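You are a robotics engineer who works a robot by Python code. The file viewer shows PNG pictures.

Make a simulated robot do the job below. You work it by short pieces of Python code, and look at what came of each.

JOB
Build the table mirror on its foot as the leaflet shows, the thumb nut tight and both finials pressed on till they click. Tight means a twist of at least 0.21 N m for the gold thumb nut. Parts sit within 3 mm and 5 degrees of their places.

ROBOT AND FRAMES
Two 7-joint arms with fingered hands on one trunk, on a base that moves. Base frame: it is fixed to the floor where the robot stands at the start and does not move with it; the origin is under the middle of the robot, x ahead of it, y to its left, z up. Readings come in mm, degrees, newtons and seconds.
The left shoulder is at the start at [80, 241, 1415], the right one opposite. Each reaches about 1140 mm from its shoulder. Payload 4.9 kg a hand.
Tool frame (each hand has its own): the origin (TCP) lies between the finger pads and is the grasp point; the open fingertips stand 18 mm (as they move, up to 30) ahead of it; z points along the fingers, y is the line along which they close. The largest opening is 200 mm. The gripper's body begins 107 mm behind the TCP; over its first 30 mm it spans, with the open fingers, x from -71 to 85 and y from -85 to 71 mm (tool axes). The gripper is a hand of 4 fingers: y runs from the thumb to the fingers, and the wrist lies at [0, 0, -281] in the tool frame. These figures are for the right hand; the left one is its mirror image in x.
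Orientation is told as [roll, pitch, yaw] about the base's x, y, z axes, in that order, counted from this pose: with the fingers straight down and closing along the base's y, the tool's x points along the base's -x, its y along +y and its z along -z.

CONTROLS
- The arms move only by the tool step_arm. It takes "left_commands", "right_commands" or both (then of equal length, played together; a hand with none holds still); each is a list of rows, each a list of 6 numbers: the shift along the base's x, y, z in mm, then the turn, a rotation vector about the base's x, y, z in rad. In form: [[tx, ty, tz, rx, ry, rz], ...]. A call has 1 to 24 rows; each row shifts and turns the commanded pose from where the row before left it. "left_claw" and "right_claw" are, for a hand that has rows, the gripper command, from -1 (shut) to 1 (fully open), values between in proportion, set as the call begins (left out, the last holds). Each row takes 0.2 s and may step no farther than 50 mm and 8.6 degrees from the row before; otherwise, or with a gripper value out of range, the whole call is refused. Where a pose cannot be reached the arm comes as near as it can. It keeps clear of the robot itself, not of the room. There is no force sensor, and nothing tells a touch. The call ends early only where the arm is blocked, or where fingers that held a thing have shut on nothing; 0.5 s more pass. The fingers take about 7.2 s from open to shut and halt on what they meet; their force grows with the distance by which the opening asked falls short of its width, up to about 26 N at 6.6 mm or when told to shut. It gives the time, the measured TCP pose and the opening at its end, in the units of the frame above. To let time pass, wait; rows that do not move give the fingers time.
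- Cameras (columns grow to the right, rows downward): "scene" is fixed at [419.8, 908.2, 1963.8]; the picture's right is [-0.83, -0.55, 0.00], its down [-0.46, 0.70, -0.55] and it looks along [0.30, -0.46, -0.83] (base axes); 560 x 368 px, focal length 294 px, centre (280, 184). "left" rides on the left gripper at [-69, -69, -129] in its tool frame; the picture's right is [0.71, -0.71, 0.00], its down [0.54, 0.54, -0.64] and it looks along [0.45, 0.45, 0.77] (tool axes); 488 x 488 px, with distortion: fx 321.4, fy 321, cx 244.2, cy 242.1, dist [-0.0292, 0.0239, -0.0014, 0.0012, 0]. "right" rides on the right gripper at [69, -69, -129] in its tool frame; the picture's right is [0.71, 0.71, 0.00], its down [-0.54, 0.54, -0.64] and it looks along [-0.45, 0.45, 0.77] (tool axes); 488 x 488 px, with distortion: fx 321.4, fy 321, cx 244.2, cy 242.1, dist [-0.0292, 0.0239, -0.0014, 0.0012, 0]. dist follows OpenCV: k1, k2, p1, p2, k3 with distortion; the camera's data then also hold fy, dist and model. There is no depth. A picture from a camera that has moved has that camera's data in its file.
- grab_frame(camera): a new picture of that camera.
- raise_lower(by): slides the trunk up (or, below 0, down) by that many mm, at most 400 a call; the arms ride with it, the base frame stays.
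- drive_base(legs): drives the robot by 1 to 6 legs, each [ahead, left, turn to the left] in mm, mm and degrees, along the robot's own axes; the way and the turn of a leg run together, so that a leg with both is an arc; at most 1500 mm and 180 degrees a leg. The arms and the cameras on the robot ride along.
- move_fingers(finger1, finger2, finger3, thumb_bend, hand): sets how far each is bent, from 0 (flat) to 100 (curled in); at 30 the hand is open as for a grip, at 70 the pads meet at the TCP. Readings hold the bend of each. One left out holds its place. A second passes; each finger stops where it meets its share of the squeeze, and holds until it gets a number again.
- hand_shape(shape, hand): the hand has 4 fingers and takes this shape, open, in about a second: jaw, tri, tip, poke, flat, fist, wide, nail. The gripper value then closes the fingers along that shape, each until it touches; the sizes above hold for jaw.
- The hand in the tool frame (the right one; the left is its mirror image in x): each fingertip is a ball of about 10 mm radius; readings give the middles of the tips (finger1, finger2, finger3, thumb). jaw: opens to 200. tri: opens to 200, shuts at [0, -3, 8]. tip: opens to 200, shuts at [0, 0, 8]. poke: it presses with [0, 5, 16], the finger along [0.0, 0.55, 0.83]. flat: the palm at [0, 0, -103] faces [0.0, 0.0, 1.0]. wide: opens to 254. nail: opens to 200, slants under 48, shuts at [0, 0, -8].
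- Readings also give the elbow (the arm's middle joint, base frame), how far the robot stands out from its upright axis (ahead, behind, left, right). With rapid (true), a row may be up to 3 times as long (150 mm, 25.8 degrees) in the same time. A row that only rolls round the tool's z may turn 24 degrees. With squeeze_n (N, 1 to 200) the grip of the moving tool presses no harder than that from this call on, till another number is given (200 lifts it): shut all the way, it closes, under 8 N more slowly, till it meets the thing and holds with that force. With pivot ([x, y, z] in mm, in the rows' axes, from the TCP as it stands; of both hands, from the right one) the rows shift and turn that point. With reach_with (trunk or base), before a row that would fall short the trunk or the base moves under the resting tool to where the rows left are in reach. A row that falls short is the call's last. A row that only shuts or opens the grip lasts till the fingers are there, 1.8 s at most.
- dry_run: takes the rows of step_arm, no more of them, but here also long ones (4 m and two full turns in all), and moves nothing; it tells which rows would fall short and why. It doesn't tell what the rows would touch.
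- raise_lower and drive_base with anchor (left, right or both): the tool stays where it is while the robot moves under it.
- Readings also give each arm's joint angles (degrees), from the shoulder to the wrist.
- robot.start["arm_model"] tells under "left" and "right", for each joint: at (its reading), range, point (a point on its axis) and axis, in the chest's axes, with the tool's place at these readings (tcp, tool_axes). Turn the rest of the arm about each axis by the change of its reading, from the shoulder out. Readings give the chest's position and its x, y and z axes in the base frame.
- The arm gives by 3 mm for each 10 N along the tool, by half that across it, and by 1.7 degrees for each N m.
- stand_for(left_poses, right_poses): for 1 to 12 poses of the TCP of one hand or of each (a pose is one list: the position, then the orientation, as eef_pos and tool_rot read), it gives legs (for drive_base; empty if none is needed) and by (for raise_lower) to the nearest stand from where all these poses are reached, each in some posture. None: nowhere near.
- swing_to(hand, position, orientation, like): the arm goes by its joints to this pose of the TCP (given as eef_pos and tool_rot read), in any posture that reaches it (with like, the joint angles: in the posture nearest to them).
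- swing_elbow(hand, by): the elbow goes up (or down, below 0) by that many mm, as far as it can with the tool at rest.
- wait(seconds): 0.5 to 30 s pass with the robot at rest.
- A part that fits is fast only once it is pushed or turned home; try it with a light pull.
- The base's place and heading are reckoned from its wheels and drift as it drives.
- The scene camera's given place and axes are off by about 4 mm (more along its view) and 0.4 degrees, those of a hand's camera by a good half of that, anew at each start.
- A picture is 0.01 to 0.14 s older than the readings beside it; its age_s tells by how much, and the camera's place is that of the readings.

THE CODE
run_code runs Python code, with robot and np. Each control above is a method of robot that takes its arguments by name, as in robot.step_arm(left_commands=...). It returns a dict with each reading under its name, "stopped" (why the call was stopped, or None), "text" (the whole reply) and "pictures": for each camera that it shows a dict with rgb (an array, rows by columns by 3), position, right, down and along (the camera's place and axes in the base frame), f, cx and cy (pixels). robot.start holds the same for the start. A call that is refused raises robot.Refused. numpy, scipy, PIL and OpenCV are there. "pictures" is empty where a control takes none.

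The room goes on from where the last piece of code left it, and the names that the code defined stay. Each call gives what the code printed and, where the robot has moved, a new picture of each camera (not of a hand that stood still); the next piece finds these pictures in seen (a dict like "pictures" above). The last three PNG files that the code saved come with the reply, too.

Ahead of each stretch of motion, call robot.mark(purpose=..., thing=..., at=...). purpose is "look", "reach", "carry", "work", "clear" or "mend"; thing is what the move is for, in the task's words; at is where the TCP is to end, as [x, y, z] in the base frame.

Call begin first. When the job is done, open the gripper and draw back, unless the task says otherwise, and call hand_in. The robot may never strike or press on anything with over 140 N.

Request:
begin()

```text
The code runs in /workdir/runs/start0.
t: 0.0
left_eef_pos: [377.5, 448.3, 1126.7]
left_tool_rot: [0.0, 0.0, 0.0]
left_width: 199.8
left_shape: jaw
left_bend: [30.0, 30.0, 30.0, 30.0]
left_fingertips: [[-110.3, 0.5, 7.6], [-0.4, 110.1, 7.8], [110.8, 0.2, 8.9], [-0.3, -109.9, 8.2]]
left_joint angles: [-80.9, -65.9, 100.3, 141.9, 82.1, -114.9, 128.8]
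left_elbow: [56.3, 652.6, 1243.4]
right_eef_pos: [714.8, -402.1, 1229.3]
right_tool_rot: [0.0, 0.0, -0.1]
right_width: 200.0
right_shape: jaw
right_bend: [30.0, 30.0, 30.0, 30.0]
right_fingertips: [[109.7, 0.1, 8.0], [0.0, 108.5, 7.9], [-109.3, -0.1, 8.3], [0.1, -110.1, 7.2]]
right_joint angles: [58.6, 97.7, -85.6, 91.9, 97.7, -93.9, -56.2]
right_elbow: [345.1, -596.8, 1477.9]
trunk travel left (down, up): [-433.0, 407.0]
robot x, y, heading: [-0.5, -0.5, -0.1]
stands out: [835.0, 300.0, 745.0, 677.0]
chest position: [4.8, -0.1, 1415.9]
chest axes: [[1.0, 0.0, -0.0033], [0.0, 1.0, -0.0002], [0.0033, 0.0002, 1.0]]
at 0 s; pictures: scene, right, left
```

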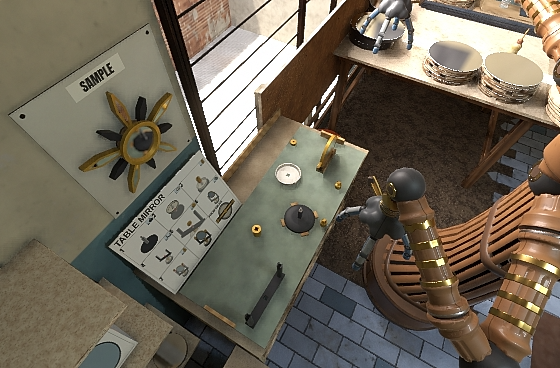

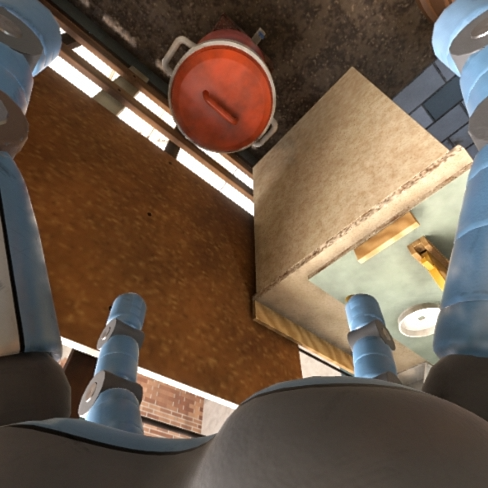

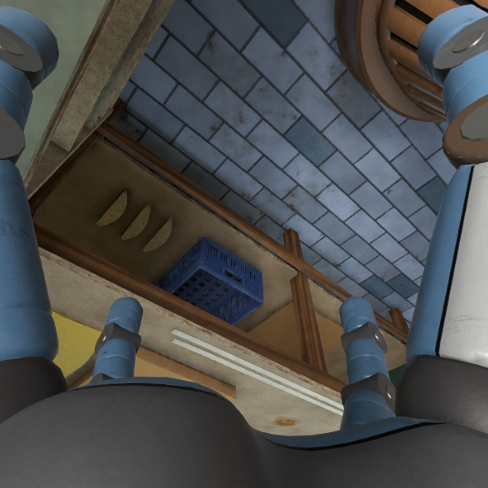

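```python
from PIL import Image
import cv2
print(robot.start.keys())
P=robot.start['pictures']
for k,v in P.items(): print(k,{a:(b if a!='rgb' else b.shape) for a,b in v.items()})
def crop(rgb,box,s,name):
    im=Image.fromarray(rgb).crop(box); im=im.resize((int(im.width*s),int(im.height*s)),Image.LANCZOS); im.save(name)
crop(P['scene']['rgb'],(100,140,250,300),7,'a.png')
crop(P['scene']['rgb'],(230,115,370,255),7,'b.png')
crop(P['scene']['rgb'],(190,220,330,360),7,'c.png')
print(robot.start['arm_model'])
```

```text
dict_keys(['stopped', 'text', 't', 'left_eef_pos', 'left_tool_rot', 'left_width', 'left_shape', 'left_bend', 'left_fingertips', 'left_joint angles', 'left_elbow', 'right_eef_pos', 'right_tool_rot', 'right_width', 'right_shape', 'right_bend', 'right_fingertips', 'right_joint angles', 'right_elbow', 'trunk travel left (down, up)', 'robot x, y, heading', 'stands out', 'chest position', 'chest axes', 'pictures', 'arm_model'])
scene {'position': array([ 419.8,  908.2, 1963.8]), 'right': array([-0.8337, -0.5522,  0.    ]), 'down': array([-0.4604,  0.6951, -0.5522]), 'along': array([ 0.3049, -0.4604, -0.8337]), 'f': 293.5, 'cx': 280.0, 'cy': 184.0, 'age_s': 0.073, 'rgb': (368, 560, 3)}
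right {'position': array([ 645.3, -470.6, 1359. ]), 'right': array([-0.7068,  0.7074,  0.0011]), 'down': array([0.5428, 0.5414, 0.6421]), 'along': array([ 0.4537,  0.4544, -0.7667]), 'f': 321.4, 'cx': 244.2, 'cy': 242.1, 'fy': 321.0, 'dist': array([-0.0292,  0.0239, -0.0014,  0.0012,  0.    ]), 'model': 'radial', 'age_s': 0.038, 'rgb': (488, 488, 3)}
left {'position': array([ 447.6,  379.9, 1256.6]), 'right': array([-0.7078, -0.7064,  0.0017]), 'down': array([-0.5395,  0.542 ,  0.6443]), 'along': array([-0.4562,  0.4552, -0.7647]), 'f': 321.4, 'cx': 244.2, 'cy': 242.1, 'fy': 321.0, 'dist': array([-0.0292,  0.0239, -0.0014,  0.0012,  0.    ]), 'model': 'radial', 'age_s': 0.03, 'rgb': (488, 488, 3)}
{'left': {'at': [-80.89, -65.87, 100.34, 141.91, 82.1, -114.91, 128.83], 'range': [[-107.0, 107.0], [-66.0, 124.0], [-147.0, 147.0], [2.0, 147.0], [-164.0, 164.0], [-115.0, 115.0], [-172.0, 172.0]], 'point': [[75.0, 240.6, 110.8], [75.3, 240.6, 0.5], [56.1, 361.5, -54.4], [51.0, 653.1, -175.6], [171.7, 608.4, -124.4], [369.4, 448.8, -5.1], [369.8, 448.8, -75.1]], 'axis': [[-0.0033, -0.0002, 1.0], [-0.9874, -0.1583, -0.0033], [0.1431, -0.9012, 0.4091], [0.2439, -0.3685, -0.8971], [-0.7044, 0.5685, -0.425], [-0.6268, -0.7792, -0.0036], [-0.0054, -0.0002, 1.0]], 'slides': [False, False, False, False, False, False, False], 'tcp': [370.9, 448.9, -285.8], 'tool_axes': [[-1.0, -0.0003, -0.0054], [-0.0003, 1.0, 0.0002], [0.0054, 0.0002, -1.0]]}, 'right': {'at': [58.63, 97.66, -85.64, 91.87, 97.74, -93.94, -56.18], 'range': [[-107.0, 107.0], [-66.0, 124.0], [-147.0, 147.0], [2.0, 147.0], [-164.0, 164.0], [-115.0, 115.0], [-172.0, 172.0]], 'point': [[75.0, -241.3, 110.6], [75.3, -241.3, 0.3], [144.5, -354.8, 18.4], [340.9, -597.9, 63.9], [472.8, -558.8, 79.3], [705.4, -403.0, 100.0], [705.8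, -403.0, 30.0]], 'axis': [[0.0033, 0.0002, -1.0], [-0.8538, -0.5206, -0.0029], [0.5155, -0.8462, 0.1348], [-0.1373, 0.0737, 0.9878], [0.8285, 0.555, 0.0738], [0.5564, -0.8309, 0.0031], [0.0059, 0.0002, -1.0]], 'slides': [False, False, False, False, False, False, False], 'tcp': [707.0, -403.0, -180.7], 'tool_axes': [[-1.0, 0.0003, -0.0059], [0.0003, 1.0, 0.0002], [0.0059, 0.0002, -1.0]]}}
at 0 s; pictures: a.png, b.png, c.png
```

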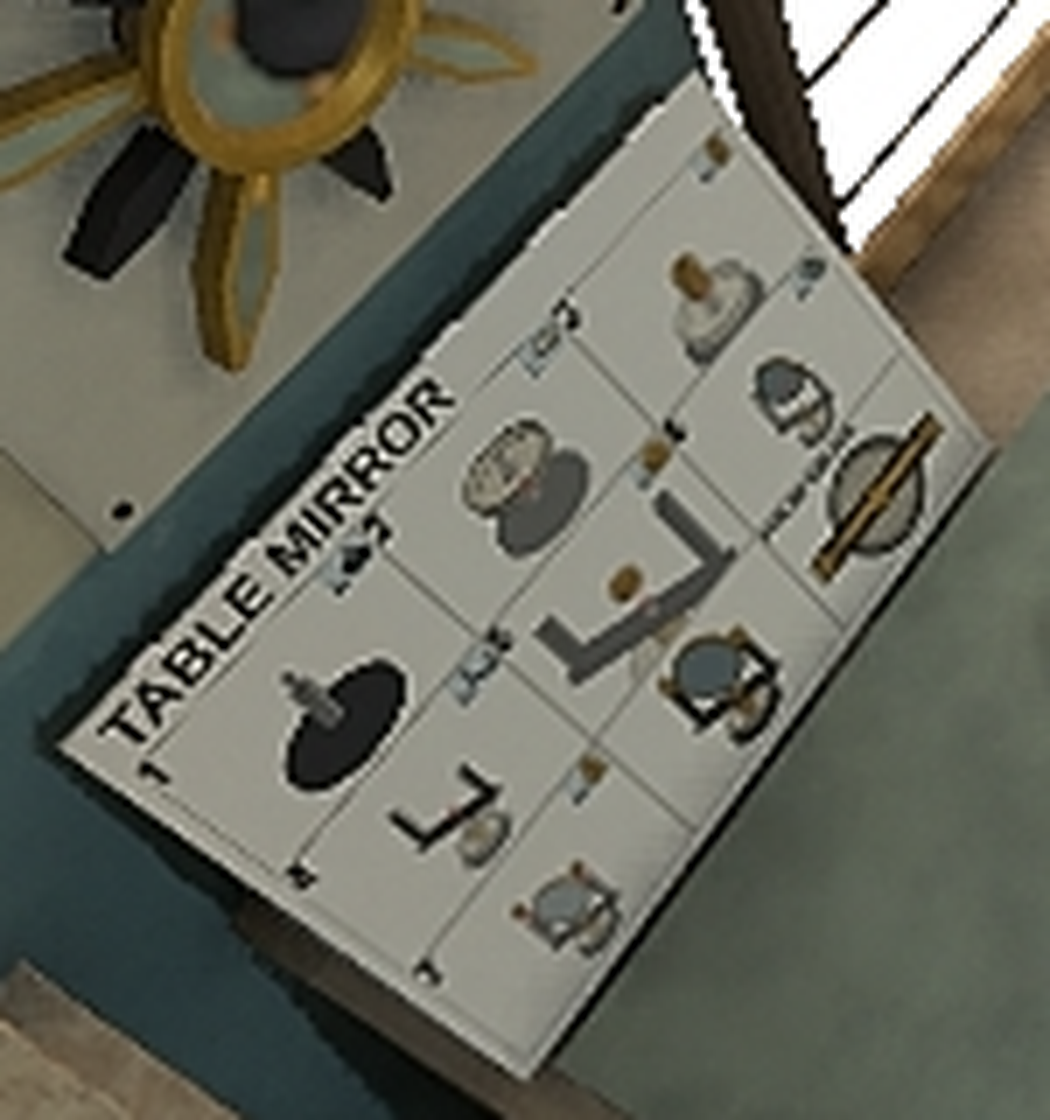

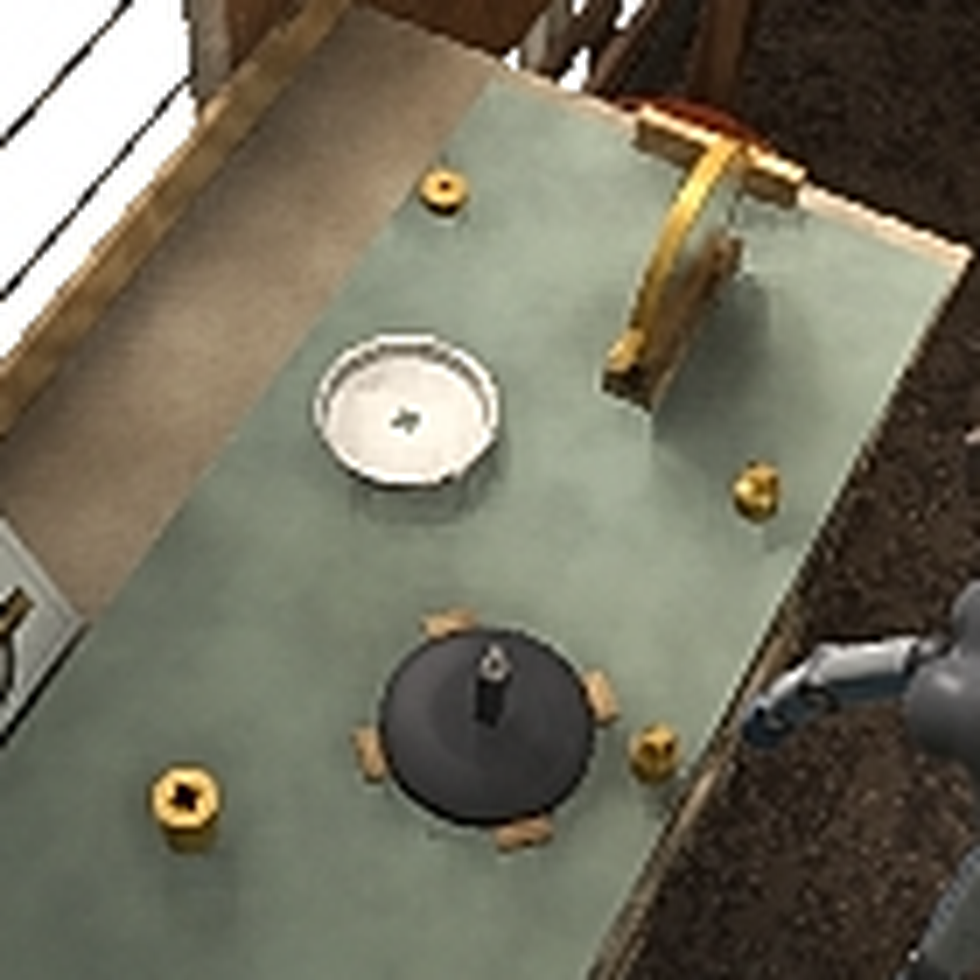

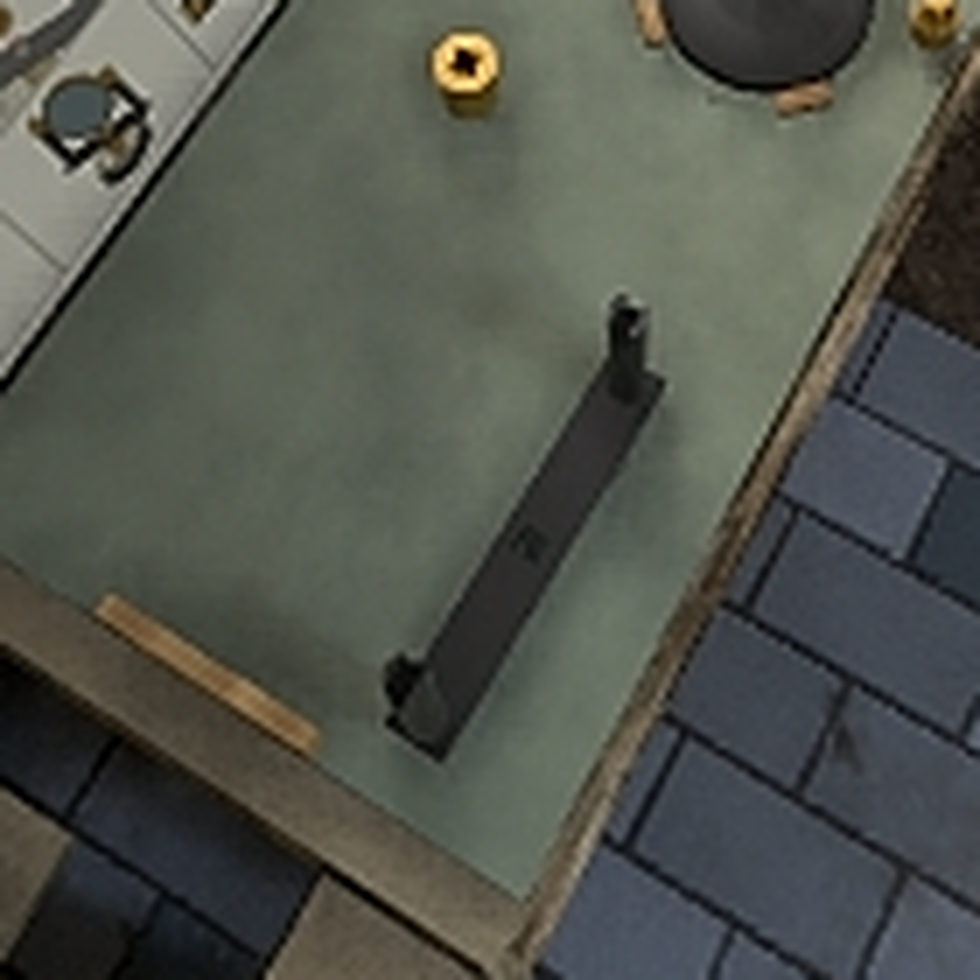

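```python
from scipy.spatial.transform import Rotation as Rot
def ray(c,u,v):
    if 'dist' in c:
        K=np.array([[c['f'],0,c['cx']],[0,c['fy'],c['cy']],[0,0,1]])
        x,y=cv2.undistortPoints(np.array([[[u,v]]],float),K,np.array(c['dist']))[0,0]
    else: x,y=(u-c['cx'])/c['f'],(v-c['cy'])/c['f']
    d=np.array(c['along'])+x*np.array(c['right'])+y*np.array(c['down'])
    return np.array(c['position'],float),d/np.linalg.norm(d)
def onz(c,u,v,z):
    o,d=ray(c,u,v); return o+d*(z-o[2])/d[2]
def tri(*obs):
    A=np.zeros((3,3));b=np.zeros(3);R=[]
    for c,u,v in obs:
        o,d=ray(c,u,v);M=np.eye(3)-np.outer(d,d);A+=M;b+=M@o;R.append((o,M))
    p=np.linalg.solve(A,b); return p,[round(float(np.linalg.norm(M@(p-o))),1) for o,M in R]
def proj(c,p):
    p=np.atleast_2d(np.array(p,float))-c['position']
    q=np.stack([p@c['right'],p@c['down'],p@c['along']],1)
    x=q[:,0]/q[:,2];y=q[:,1]/q[:,2]
    if 'dist' in c:
        k1,k2,p1,p2,k3=c['dist'];r=x*x+y*y;k=1+k1*r+k2*r*r+k3*r**3
        x,y=x*k+2*p1*x*y+p2*(r+2*x*x),y*k+p1*(r+2*y*y)+2*p2*x*y
    return np.stack([c['cx']+c['f']*x,c['cy']+c.get('fy',c['f'])*y],1)
np.set_printoptions(precision=2,suppress=True)
r=robot.grab_frame(camera='scene'); print(r.keys(), r['text'])
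fr=[robot.grab_frame(camera='scene')['pictures']['scene']['rgb'].astype(float) for i in range(6)]
print([np.abs(f-fr[0]).mean() for f in fr])
S0=dict(P['scene']); S0['rgb']=np.mean(fr,0).astype(np.uint8)
crop(P['right']['rgb'],(320,130,488,370),5,'a.png')
print(tri((S0,288,175),(P['right'],422,320)))
print(tri((S0,300.5,126),(P['right'],309,279)))
print(tri((S0,368.5,151),(P['right'],459,146)))
```

```text
dict_keys(['stopped', 'text', 'taken', 'pictures']) taken
[np.float64(0.0), np.float64(0.8183860636645963), np.float64(0.8158579192546583), np.float64(0.817680835921325), np.float64(0.8163900750517599), np.float64(0.8166569616977226)]
(array([796.74, 265.2 , 904.55]), [6.9, 6.9])
(array([906.52, -25.51, 895.74]), [10.0, 10.0])
(array([560.45, -85.12, 878.57]), [7.6, 7.6])
at 0 s; pictures: a.png
```

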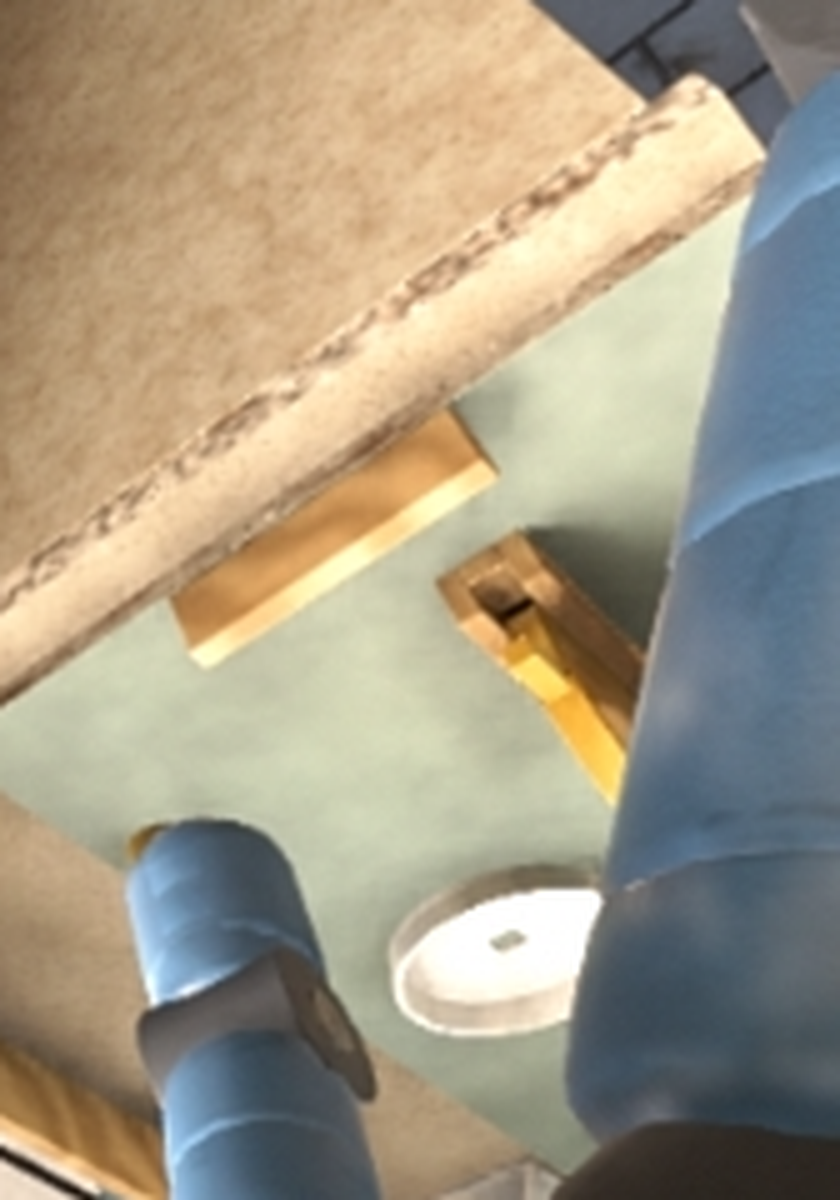

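```python
def ortho(c,z,x0,x1,y0,y1,s,name=None,grid=50):
    # image: up = +x, left = +y
    xs=np.arange(x1,x0,-1/s);ys=np.arange(y1,y0,-1/s)
    X,Y=np.meshgrid(xs,ys,indexing='ij')
    uv=proj(c,np.stack([X.ravel(),Y.ravel(),np.full(X.size,z)],1)).astype(np.float32)
    im=cv2.remap(np.ascontiguousarray(c['rgb']),uv[:,0].reshape(X.shape),uv[:,1].reshape(X.shape),cv2.INTER_CUBIC)
    if grid:
        for x in np.arange(np.ceil(x0/grid)*grid,x1,grid):
            r=int((x1-x)*s); cv2.line(im,(0,r),(14,r),(255,0,0),1); cv2.putText(im,str(int(x)),(16,r+4),0,0.4,(255,0,0),1)
            for y in np.arange(np.ceil(y0/grid)*grid,y1,grid):
                cv2.drawMarker(im,(int((y1-y)*s),r),(255,0,0),cv2.MARKER_CROSS,5,1)
        for y in np.arange(np.ceil(y0/grid)*grid,y1,grid):
            cc=int((y1-y)*s); cv2.line(im,(cc,0),(cc,14),(255,0,0),1); cv2.putText(im,str(int(y)),(cc-12,26),0,0.4,(255,0,0),1)
    if name: Image.fromarray(im).save(name)
    return im
ortho(S0,900,450,1200,-150,1150,1.1,'a.png',100)
for n,uv in dict(dish=(288,175),nut=(293.5,142.5),fin1=(338,186),fin2=(323.5,223),foot=(299.5,219),sleeve=(257,233),yoke=(265.5,297.5),mirror=(326,162)).items(): print(n,onz(S0,*uv,900))
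for uv in [(108,246),(199.5,150),(241,204),(175,294)]: print(onz(S0,*uv,900))
```

```text
dish [805.71 261.19 900.  ]
nut [886.72  85.9  900.  ]
fin1 [593.84 190.77 900.  ]
fin2 [560.72 380.59 900.  ]
foot [649.94 418.37 900.  ]
sleeve [756.87 562.27 900.  ]
yoke [590.5  741.29 900.  ]
mirror [700.07 103.88 900.  ]
[1199.13  919.44  900.  ]
[1230.92  369.94  900.  ]
[889.   493.51 900.  ]
[859.98 905.81 900.  ]
at 0 s; pictures: a.png
```

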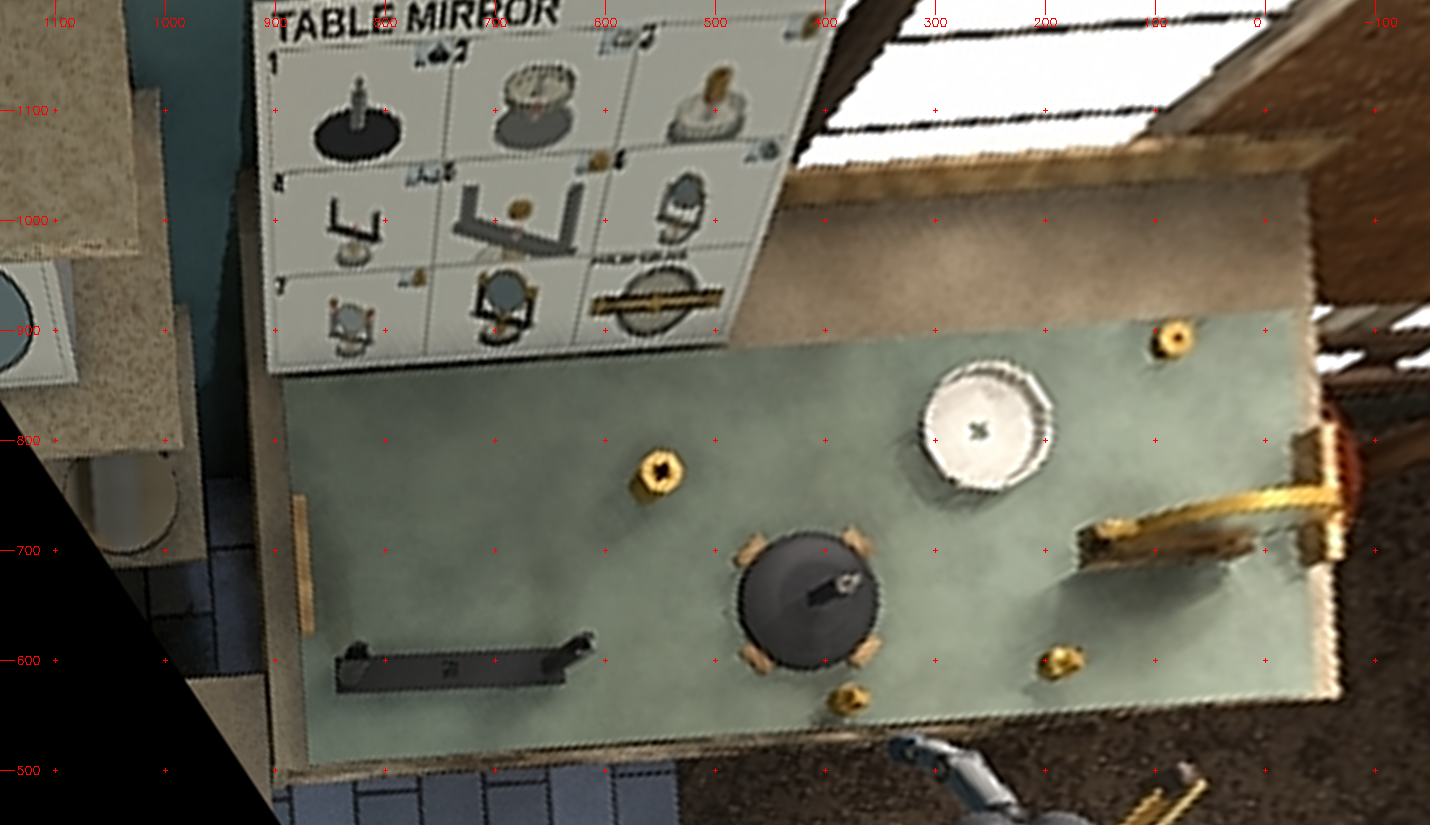

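```python
L0=P['left']
for uv in [(290,232),(395,310),(120,102),(340,55),(400,108),(440,118),(335,0)]: print(uv,onz(L0,*uv,0),onz(L0,*uv,250))
for uv in [(45,255),(340,385)]: print(uv,onz(L0,*uv,750),onz(L0,*uv,900))
print(onz(S0,237,345,750),onz(S0,237,345,900))
Image.fromarray(L0['rgb']).rotate(180).resize((976,976),Image.LANCZOS).save('a.png')
crop(S0['rgb'],(0,0,560,368),2.5,'b.png')
print(robot.stand_for(left_poses=[[757,562,930,0,0,-135],[590,741,915,0,0,-135],[650,418,950,0,0,-135],[650,418,1150,0,0,-135]],right_poses=[[806,261,915,0,0,0],[887,86,915,0,0,0],[650,418,950,0,0,0],[650,418,1200,0,0,0],[700,104,1050,0,0,0],[594,190,915,0,0,0]]))
```

```text
(290, 232) [-417.29  920.35    0.  ] [-245.22  812.83  250.  ]
(395, 310) [-1367.07   856.43     0.  ] [-1006.05   761.63   250.  ]
(120, 102) [515.17 970.23   0.  ] [501.73 852.78 250.  ]
(340, 55) [ 60.04 298.83   0.  ] [137.14 314.96 250.  ]
(400, 108) [-250.52  238.69    0.  ] [-111.63  266.79  250.  ]
(440, 118) [-395.44  147.1    -0.  ] [-227.72  193.42  250.  ]
(335, 0) [198.85 223.59   0.  ] [248.34 254.69 250.  ]
(45, 255) [ 423.48 1010.22  750.  ] [430.62 823.59 900.  ]
(340, 385) [-523.32  898.8   750.  ] [-235.84  745.16  900.  ]
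[606.14 910.12 750.  ] [583.11 909.88 900.  ]
{'stopped': None, 'text': 'legs: [[150.0, 150.0, 0.0]]\nby: -100.0', 'legs': [[150.0, 150.0, 0.0]], 'by': -100.0, 'pictures': {}}
at 0 s; pictures: scene, a.png, b.png
```

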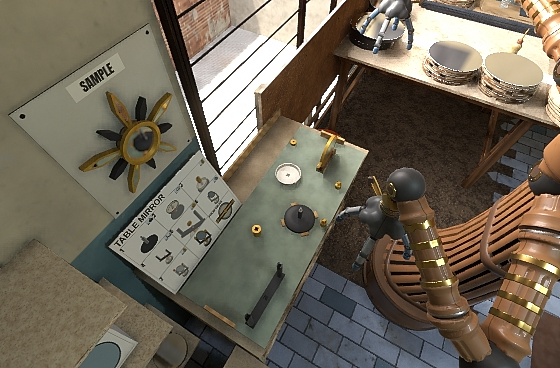

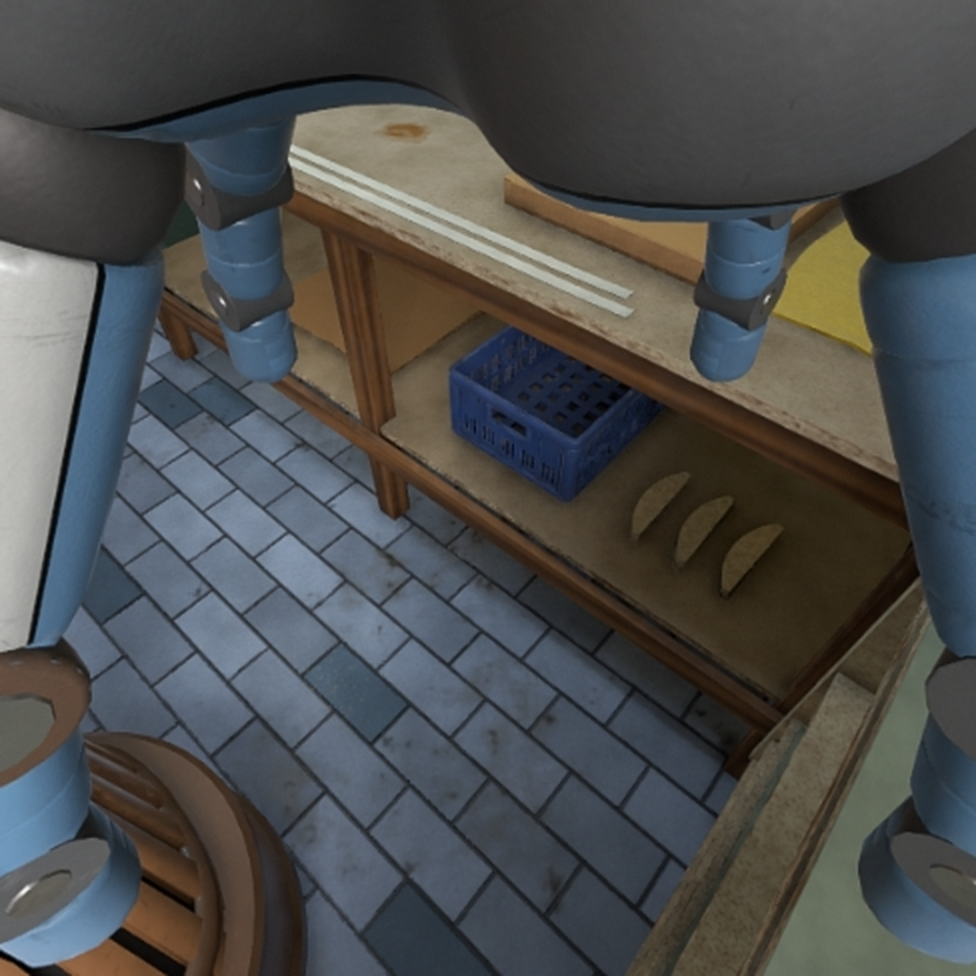

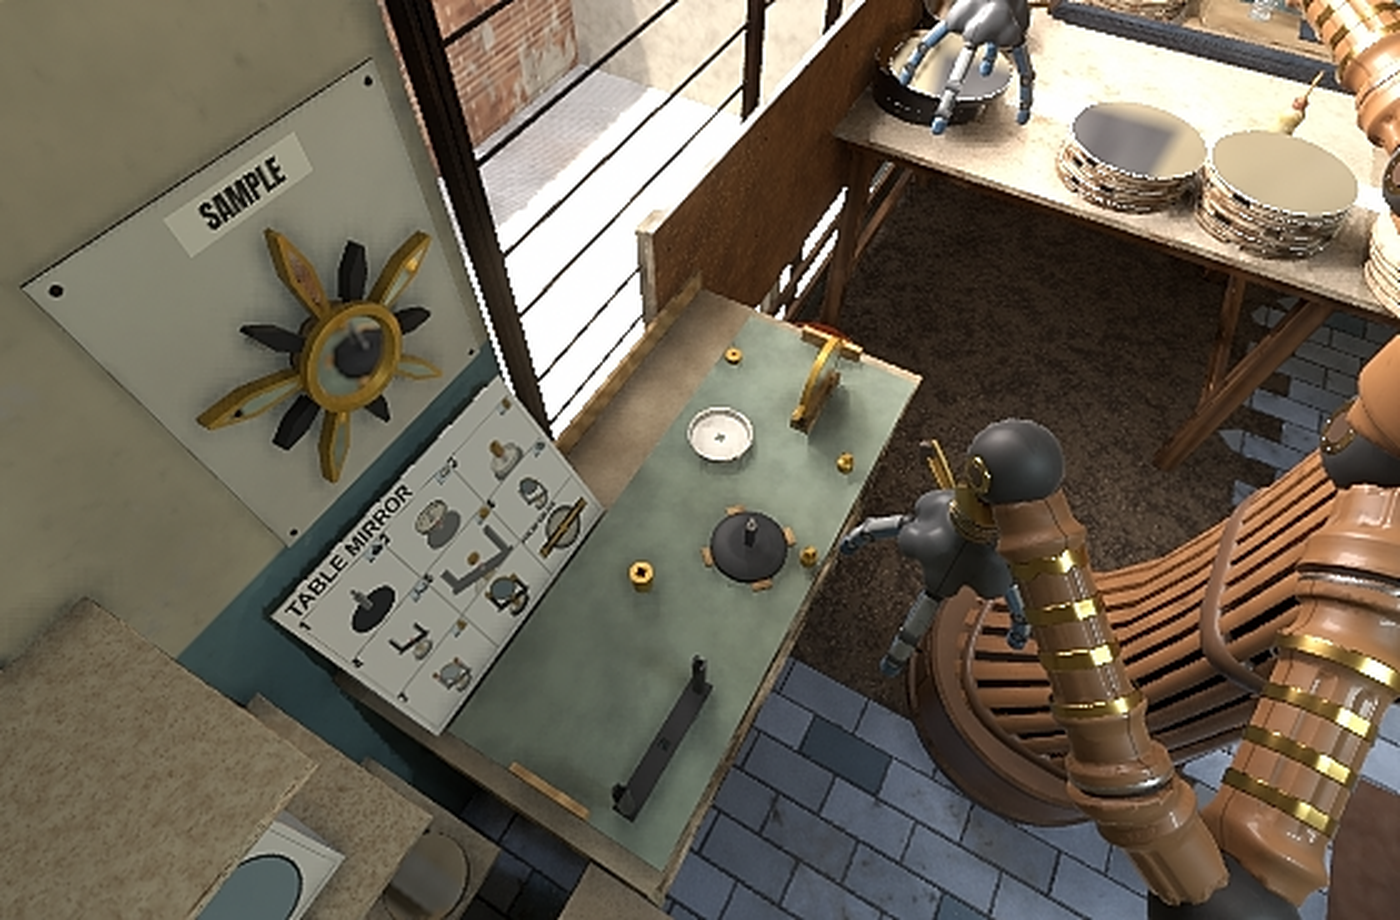

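```python
robot.mark(purpose='reach',thing='parts of the table mirror on the bench',at=[815,-102,1229])
r=robot.drive_base(legs=[[100,300,0]])
print(r['text'])
last=r
```

```text
t: 2.6
left_eef_pos: [477.7, 747.1, 1125.0]
left_tool_rot: [-0.1, 0.1, 0.1]
left_width: 199.8
left_shape: jaw
left_bend: [30.0, 30.0, 30.0, 30.0]
left_fingertips: [[-110.3, 0.5, 7.6], [-0.4, 110.1, 7.8], [110.8, 0.2, 8.9], [-0.3, -109.9, 8.2]]
left_joint angles: [-80.9, -65.9, 100.3, 141.8, 82.1, -114.9, 128.9]
left_elbow: [154.9, 950.3, 1238.9]
right_eef_pos: [815.4, -104.2, 1230.8]
right_tool_rot: [-0.1, 0.1, 0.0]
right_width: 200.0
right_shape: jaw
right_bend: [30.0, 30.0, 30.0, 30.0]
right_fingertips: [[109.7, 0.1, 8.0], [0.0, 108.5, 7.9], [-109.3, -0.1, 8.3], [0.1, -110.1, 7.2]]
right_joint angles: [58.6, 97.6, -85.7, 91.8, 97.7, -94.0, -56.2]
right_elbow: [444.9, -301.6, 1477.6]
trunk travel left (down, up): [-433.0, 407.0]
robot x, y, heading: [100.2, 298.0, -0.0]
stands out: [836.0, 300.0, 746.0, 676.0]
chest position: [104.2, 297.9, 1415.1]
chest axes: [[1.0, 0.0008, -0.0036], [-0.0008, 1.0, -0.001], [0.0036, 0.001, 1.0]]
at 3 s; pictures: scene, right, left
```

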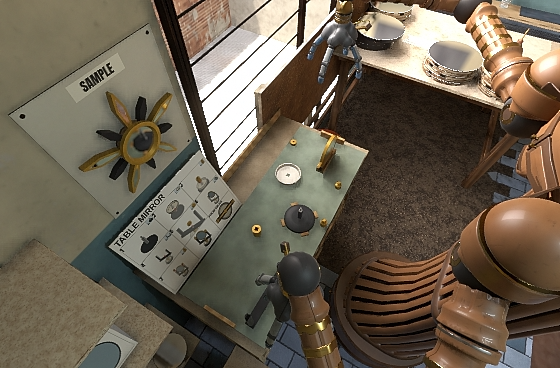

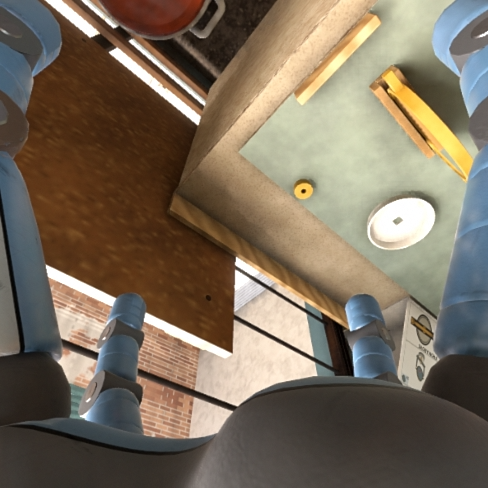

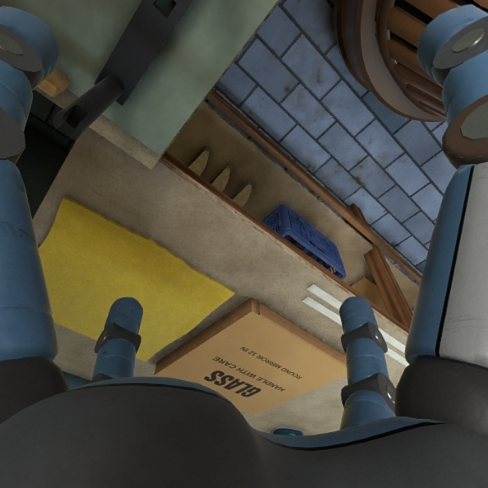

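```python
R0=np.diag([-1.,1,-1])
def Rof(rpy): return Rot.from_euler('xyz',rpy,degrees=True).as_matrix()@R0
def rpyof(R): return Rot.from_matrix(R@R0.T).as_euler('xyz',degrees=True)
def Rz(a): return Rot.from_euler('z',a,degrees=True).as_matrix()
def Ry(a): return Rot.from_euler('y',a,degrees=True).as_matrix()
def Rx(a): return Rot.from_euler('x',a,degrees=True).as_matrix()
def Y(a): return Rz(a)@R0
def pose(h,r=None):
    r=r or last
    return np.array(r[h+'_eef_pos'],float),Rof(r[h+'_tool_rot'])
LOG={}
def snap(cam,key=None,n=4):
    ps=[robot.grab_frame(camera=cam)['pictures'][cam] for i in range(n)]
    c=dict(ps[-1]); c['rgb']=np.round(np.mean([p['rgb'].astype(float) for p in ps],0)).astype(np.uint8)
    c['state']={k:v for k,v in last.items() if k not in('pictures','text')}
    if key: LOG[key]=c
    return c
def plan(start,wps,step=40,rstep=7.5,n=None):
    # polyline through waypoints (p,R), evenly resampled into rows
    pts=[start]+[(np.array(p,float),R) for p,R in wps]
    cost=[max(np.linalg.norm(b[0]-a[0])/step,np.degrees(Rot.from_matrix(b[1]@a[1].T).magnitude())/rstep,1e-6) for a,b in zip(pts,pts[1:])]
    ks=[max(1,int(np.ceil(c-1e-6))) for c in cost]
    while n and sum(ks)<n: ks[int(np.argmax(np.array(cost)/ks))]+=1
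    rows=[]
    for (a,b),k in zip(zip(pts,pts[1:]),ks):
        rv=Rot.from_matrix(b[1]@a[1].T).as_rotvec()
        rows+=[[float(x) for x in np.r_[(b[0]-a[0])/k,rv/k]]]*k
    return rows
CMD={h:pose(h) for h in('left','right')}
def show(r,hs=('left','right')):
    print('t',r['t'],'stopped',r['stopped'])
    for h in hs: print(h,r[h+'_eef_pos'],r[h+'_tool_rot'],'w',r[h+'_width'],r[h+'_shape'],r[h+'_bend'],'\n   tips',r[h+'_fingertips'],'\n   q',r[h+'_joint angles'],'elbow',r[h+'_elbow'],'cmd',CMD[h][0],rpyof(CMD[h][1]))
def go(left=None,right=None,step=40,rstep=7.5,dry=False,quiet=False,nmin=1,**kw):
    global last
    W={h:w for h,w in(('left',left),('right',right)) if w}
    n=max([len(plan(CMD[h],w,step,rstep)) for h,w in W.items()]+[nmin])
    rows={h+'_commands':plan(CMD[h],w,step,rstep,n) for h,w in W.items()}
    if dry:
        print(n,robot.dry_run(**rows)['text']); return
    r=robot.step_arm(**rows,**kw); last=r
    for h,w in W.items(): CMD[h]=(np.array(w[-1][0],float),w[-1][1]) if not r['stopped'] else pose(h)
    if r['stopped']: print(r['text'])
    if not quiet: show(r,list(W))
    return r
snap('right','R1');snap('left','L1')
wl=[([795,690,1110],Ry(-20)@Y(-131))]
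wr=[([800,230,1130],Y(80))]
go(wl,wr,dry=True)
```

```text
18 left hand would fall short: row 15, 16, 17, 18 (row 15: joint 1, 2 at its end (1 is at the shoulder); short by 11.0 mm and 4.0 degrees; another posture of the arm reaches the last pose; with reach_with the robot looks for a place from which the rows are in reach)
left fingertips at the last pose, as now bent (base frame): [[728.0, 605.0, 1080.0], [874.0, 616.0, 1134.0], [864.0, 772.0, 1130.0], [718.0, 761.0, 1076.0]]
right fingertips at the last pose, as now bent (base frame): [[778.0, 122.0, 1122.0], [690.0, 249.0, 1122.0], [816.0, 337.0, 1122.0], [906.0, 211.0, 1121.0]]
at 3 s; pictures: scene
```

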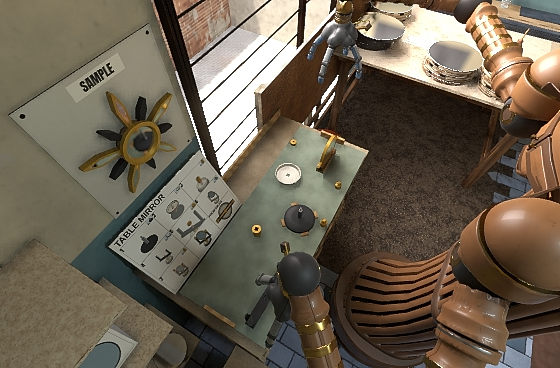

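```python
AM=robot.start['arm_model']
def fk(h,q,r=None):
    r=r or last; m=AM[h]; R=np.eye(3); t=np.zeros(3); pts=[]
    for i in range(7):
        p=np.array(m['point'][i]); a=np.array(m['axis'][i]); a=a/np.linalg.norm(a)
        pts.append(R@p+t)
        Q=Rot.from_rotvec(a*np.radians(q[i]-m['at'][i])).as_matrix()
        t=R@(p-Q@p)+t; R=R@Q
    C=np.array(r['chest axes']).T; c=np.array(r['chest position'])
    return c+C@(R@np.array(m['tcp'])+t), C@R@np.array(m['tool_axes']).T, np.array([c+C@p for p in pts])
from scipy.optimize import least_squares
def ik(h,p,R,like,w=0.02):
    lo,hi=np.array(AM[h]['range']).T
    def f(q):
        pp,RR,_=fk(h,q); return np.r_[pp-p,Rot.from_matrix(RR@R.T).as_rotvec()*300,w*(q-like)]
    s=least_squares(f,np.clip(like,lo+1,hi-1),bounds=(lo,hi)); return s.x,np.linalg.norm(s.fun[:6])
q0=np.array(last['left_joint angles']); print(fk('left',q0)[0])
for tgt,R in [([600,690,1150],Y(-100)),([700,690,1150],Ry(-20)@Y(-131))]:
    q1,e=ik('left',np.array(tgt),R,np.array([70,65,-75,110,80,-100,0.])); print(q1,e)
    for s in np.linspace(0,1,9):
        p,R_,pts=fk('left',q0+(q1-q0)*s); print(p,R_[:,2],pts[3])
```

```text
[ 473.91  747.26 1127.26]
[  77.22   70.09  -75.59  128.83   82.53 -113.33   37.47] 0.004963270312455792
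[ 473.91  747.26 1127.26] [ 0. -0. -1.] [ 154.11  950.95 1238.85]
[ 381.49  651.85 1007.47] [-0.18 -0.39 -0.9 ] [  54.45  848.1  1114.52]
[377.53 503.43 983.63] [-0.17 -0.72 -0.68] [  39.11  707.28 1023.14]
[ 448.06  388.82 1042.27] [-0.09 -0.88 -0.46] [111.55 590.   974.05]
[ 535.85  344.24 1139.68] [-0.02 -0.93 -0.38] [236.27 545.21 969.58]
[ 600.86  356.99 1222.05] [ 0.06 -0.88 -0.46] [ 357.28  588.62 1005.68]
[ 639.65  411.79 1249.95] [ 0.15 -0.72 -0.68] [ 423.51  699.76 1074.22]
[ 651.35  519.45 1216.38] [ 0.17 -0.39 -0.9 ] [ 407.56  834.49 1165.8 ]
[ 600.  690. 1150.] [-0. -0. -1.] [ 312.    943.22 1272.07]
[ 77.26  68.03 -76.82 128.29  65.25 -99.04   1.16] 0.002865788508034552
[ 473.91  747.26 1127.26] [ 0. -0. -1.] [ 154.11  950.95 1238.85]
[ 392.18  656.5  1003.08] [-0.15 -0.38 -0.91] [  53.79  849.19 1115.93]
[397.11 510.25 970.69] [-0.1  -0.69 -0.71] [  36.47  709.38 1025.01]
[ 479.29  393.55 1024.68] [ 0.03 -0.86 -0.51] [106.07 591.84 975.15]
[ 581.87  346.31 1126.94] [ 0.15 -0.91 -0.39] [228.32 545.05 968.63]
[ 660.49  357.25 1222.53] [ 0.27 -0.87 -0.42] [ 348.53  585.29 1001.6 ]
[ 710.27  408.51 1263.8 ] [ 0.38 -0.72 -0.58] [ 416.18  693.57 1066.27]
[ 734.91  512.27 1232.58] [ 0.45 -0.41 -0.79] [ 403.22  827.29 1153.71]
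[ 700.  690. 1150.] [ 0.34 -0.   -0.94] [ 310.64  937.67 1256.11]
at 3 s; pictures: none, as the robot has not moved
```

```python
for w in ([([590,710,1210],Ry(-25)@Y(-30))],[([640,700,1200],Ry(-25)@Y(-131))],[([790,690,1130],Ry(-30)@Y(-131))]):
    go(left=w,dry=True)
# direct joint paths from a raised, tilted pose
def dev(qa,qb,h='left'):
    pa=fk(h,qa)[0];pb=fk(h,qb)[0];ps=np.array([fk(h,qa+(qb-qa)*s)[0] for s in np.linspace(0,1,13)])
    d=pb-pa;t=np.clip((ps-pa)@d/(d@d+1e-9),0,1)
    return np.linalg.norm(ps-pa-t[:,None]*d,axis=1).max(),min(pa[2],pb[2])-ps[:,2].min()
qa,e=ik('left',np.array([590,710,1210]),Ry(-25)@Y(-30),q0);print(qa,e)
for like in ([70,65,-75,110,80,-100,0.],[40,40,-50,110,50,-110,0.],[70,65,-75,110,-100,100,170.]):
    qb,e=ik('left',np.array([720,690,1190]),Ry(-20)@Y(-131),np.array(like));print(qb,e,dev(qa,qb))
```

```text
6 every row is in reach
left fingertips at the last pose, as now bent (base frame): [[678.0, 654.0, 1245.0], [642.0, 804.0, 1228.0], [506.0, 764.0, 1164.0], [542.0, 614.0, 1181.0]]
18 left hand would fall short: row 3 (row 3: joint 2, 6 at its end (1 is at the shoulder); short by 6.0 mm and 4.0 degrees; another posture of the arm reaches the last pose; with reach_with the robot looks for a place from which the rows are in reach)
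left fingertips at the last pose, as now bent (base frame): [[577.0, 616.0, 1165.0], [717.0, 627.0, 1230.0], [707.0, 782.0, 1226.0], [567.0, 771.0, 1160.0]]
18 every row is in reach
left fingertips at the last pose, as now bent (base frame): [[731.0, 605.0, 1089.0], [866.0, 616.0, 1167.0], [856.0, 772.0, 1161.0], [722.0, 761.0, 1084.0]]
[ -89.72  -66.    111.31  144.56   72.69 -104.18  102.51] 0.0029235446881624824
[  73.66   71.58  -72.35  125.07   69.28 -100.41    1.66] 0.0019536892088602145 (np.float64(349.53016403958), np.float64(202.32973631467485))
[  66.98   57.77  -60.29  125.07   59.91 -115.     -5.59] 0.0035064361925596877 (np.float64(350.2364632019149), np.float64(218.56162817647157))
[  67.05   56.43  -59.39  124.87 -120.97  115.    172.  ] 7.475827620029676 (np.float64(436.63900103705214), np.float64(75.35846199657635))
at 3 s; pictures: scene
```

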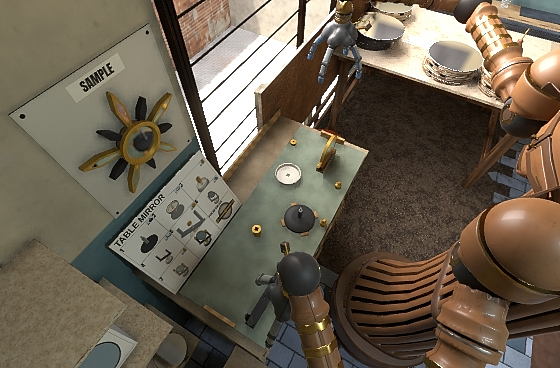

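```python
robot.mark(purpose='look',thing='leaflet',at=[795,690,1110])
r=go(left=[([590,710,1210],Ry(-25)@Y(-30))])
snap('left','L2')
try:
    r=robot.swing_to(hand='left',position=[700,690,1190],orientation=[float(x) for x in rpyof(Ry(-20)@Y(-131))],like=[74,70,-72,125,69,-100,2]); last=r
    CMD['left']=pose('left'); print(r['text'])
except robot.Refused as e: print('refused',e)
```

```text
t 5.0 stopped None
left [588.7, 706.1, 1214.1] [13.1, -21.2, -32.4] w 199.8 jaw [30.0, 30.0, 30.0, 30.0] 
   tips [[-110.3, 0.5, 7.6], [-0.4, 110.1, 7.8], [110.8, 0.2, 8.9], [-0.3, -109.9, 8.2]] 
   q [-89.6, -66.5, 111.9, 145.3, 73.6, -104.5, 103.4] elbow [215.0, 954.4, 1252.3] cmd [ 590.  710. 1210.] [ 13.12 -21.47 -32.5 ]
refused it found no way there; nothing moved
at 5 s; pictures: scene, left
```

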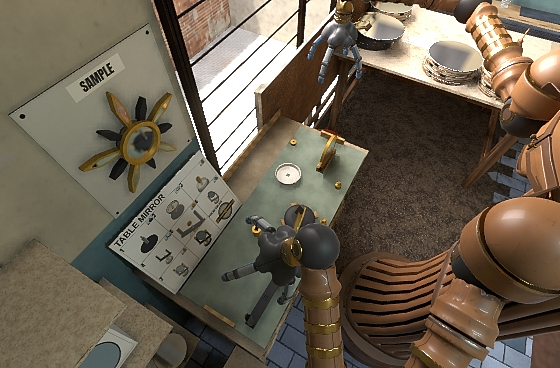

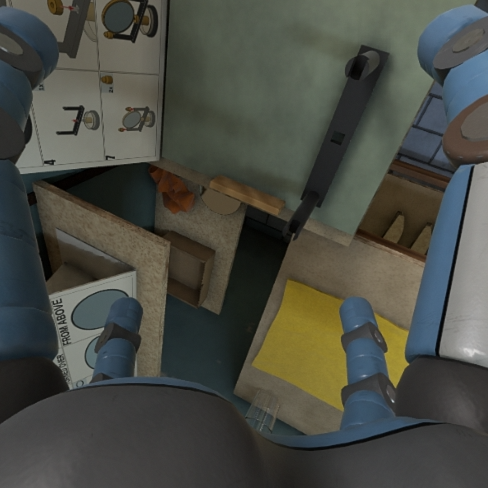

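```python
wl=[([810,695,1110],Ry(-30)@Y(-131))]
wr=[([800,230,1130],Y(80))]
go(wl,wr,dry=True)
```

```text
14 every row is in reach
left fingertips at the last pose, as now bent (base frame): [[750.0, 610.0, 1070.0], [884.0, 621.0, 1147.0], [875.0, 777.0, 1142.0], [741.0, 766.0, 1064.0]]
right fingertips at the last pose, as now bent (base frame): [[779.0, 122.0, 1122.0], [691.0, 248.0, 1122.0], [817.0, 337.0, 1122.0], [907.0, 210.0, 1121.0]]
at 5 s; pictures: scene
```

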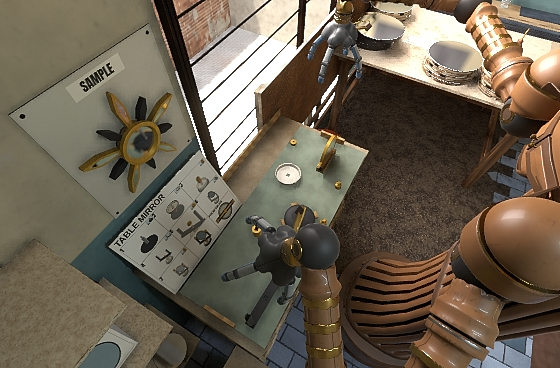

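```python
robot.mark(purpose='reach',thing='dish (left hand reads the leaflet meanwhile)',at=[800,230,1130])
r=go(wl,wr)
L3=snap('left','L3',8);R3=snap('right','R3',8)
def view(c,name,box=None,s=2.2,rot=180):
    im=Image.fromarray(c['rgb'])
    if box: im=im.crop(box)
    im=im.resize((int(im.width*s),int(im.height*s)),Image.LANCZOS).rotate(rot,expand=True); im.save(name)
view(L3,'a.png',s=3);view(R3,'b.png',rot=0)
```

```text
t 8.4 stopped None
left [807.3, 694.9, 1113.9] [23.6, 19.0, -126.8] w 199.8 jaw [30.0, 30.0, 30.0, 30.0] 
   tips [[-110.3, 0.5, 7.6], [-0.4, 110.1, 7.8], [110.8, 0.2, 8.9], [-0.3, -109.9, 8.2]] 
   q [-106.3, -66.5, 98.6, 118.8, 53.6, -84.4, -2.5] elbow [335.2, 922.2, 1242.1] cmd [ 810.  695. 1110.] [  23.54   19.15 -126.97]
right [799.8, 227.7, 1127.2] [0.2, -0.1, 79.9] w 200.0 jaw [30.0, 30.0, 30.0, 30.0] 
   tips [[109.7, 0.1, 8.0], [0.0, 108.5, 7.9], [-109.3, -0.1, 8.3], [0.1, -110.1, 7.2]] 
   q [30.2, 90.4, -90.8, 96.0, 90.2, -88.9, -104.1] elbow [586.9, -131.9, 1417.5] cmd [ 800.  230. 1130.] [ 0.  0. 80.]
at 8 s; pictures: scene, right, left, a.png, b.png
```

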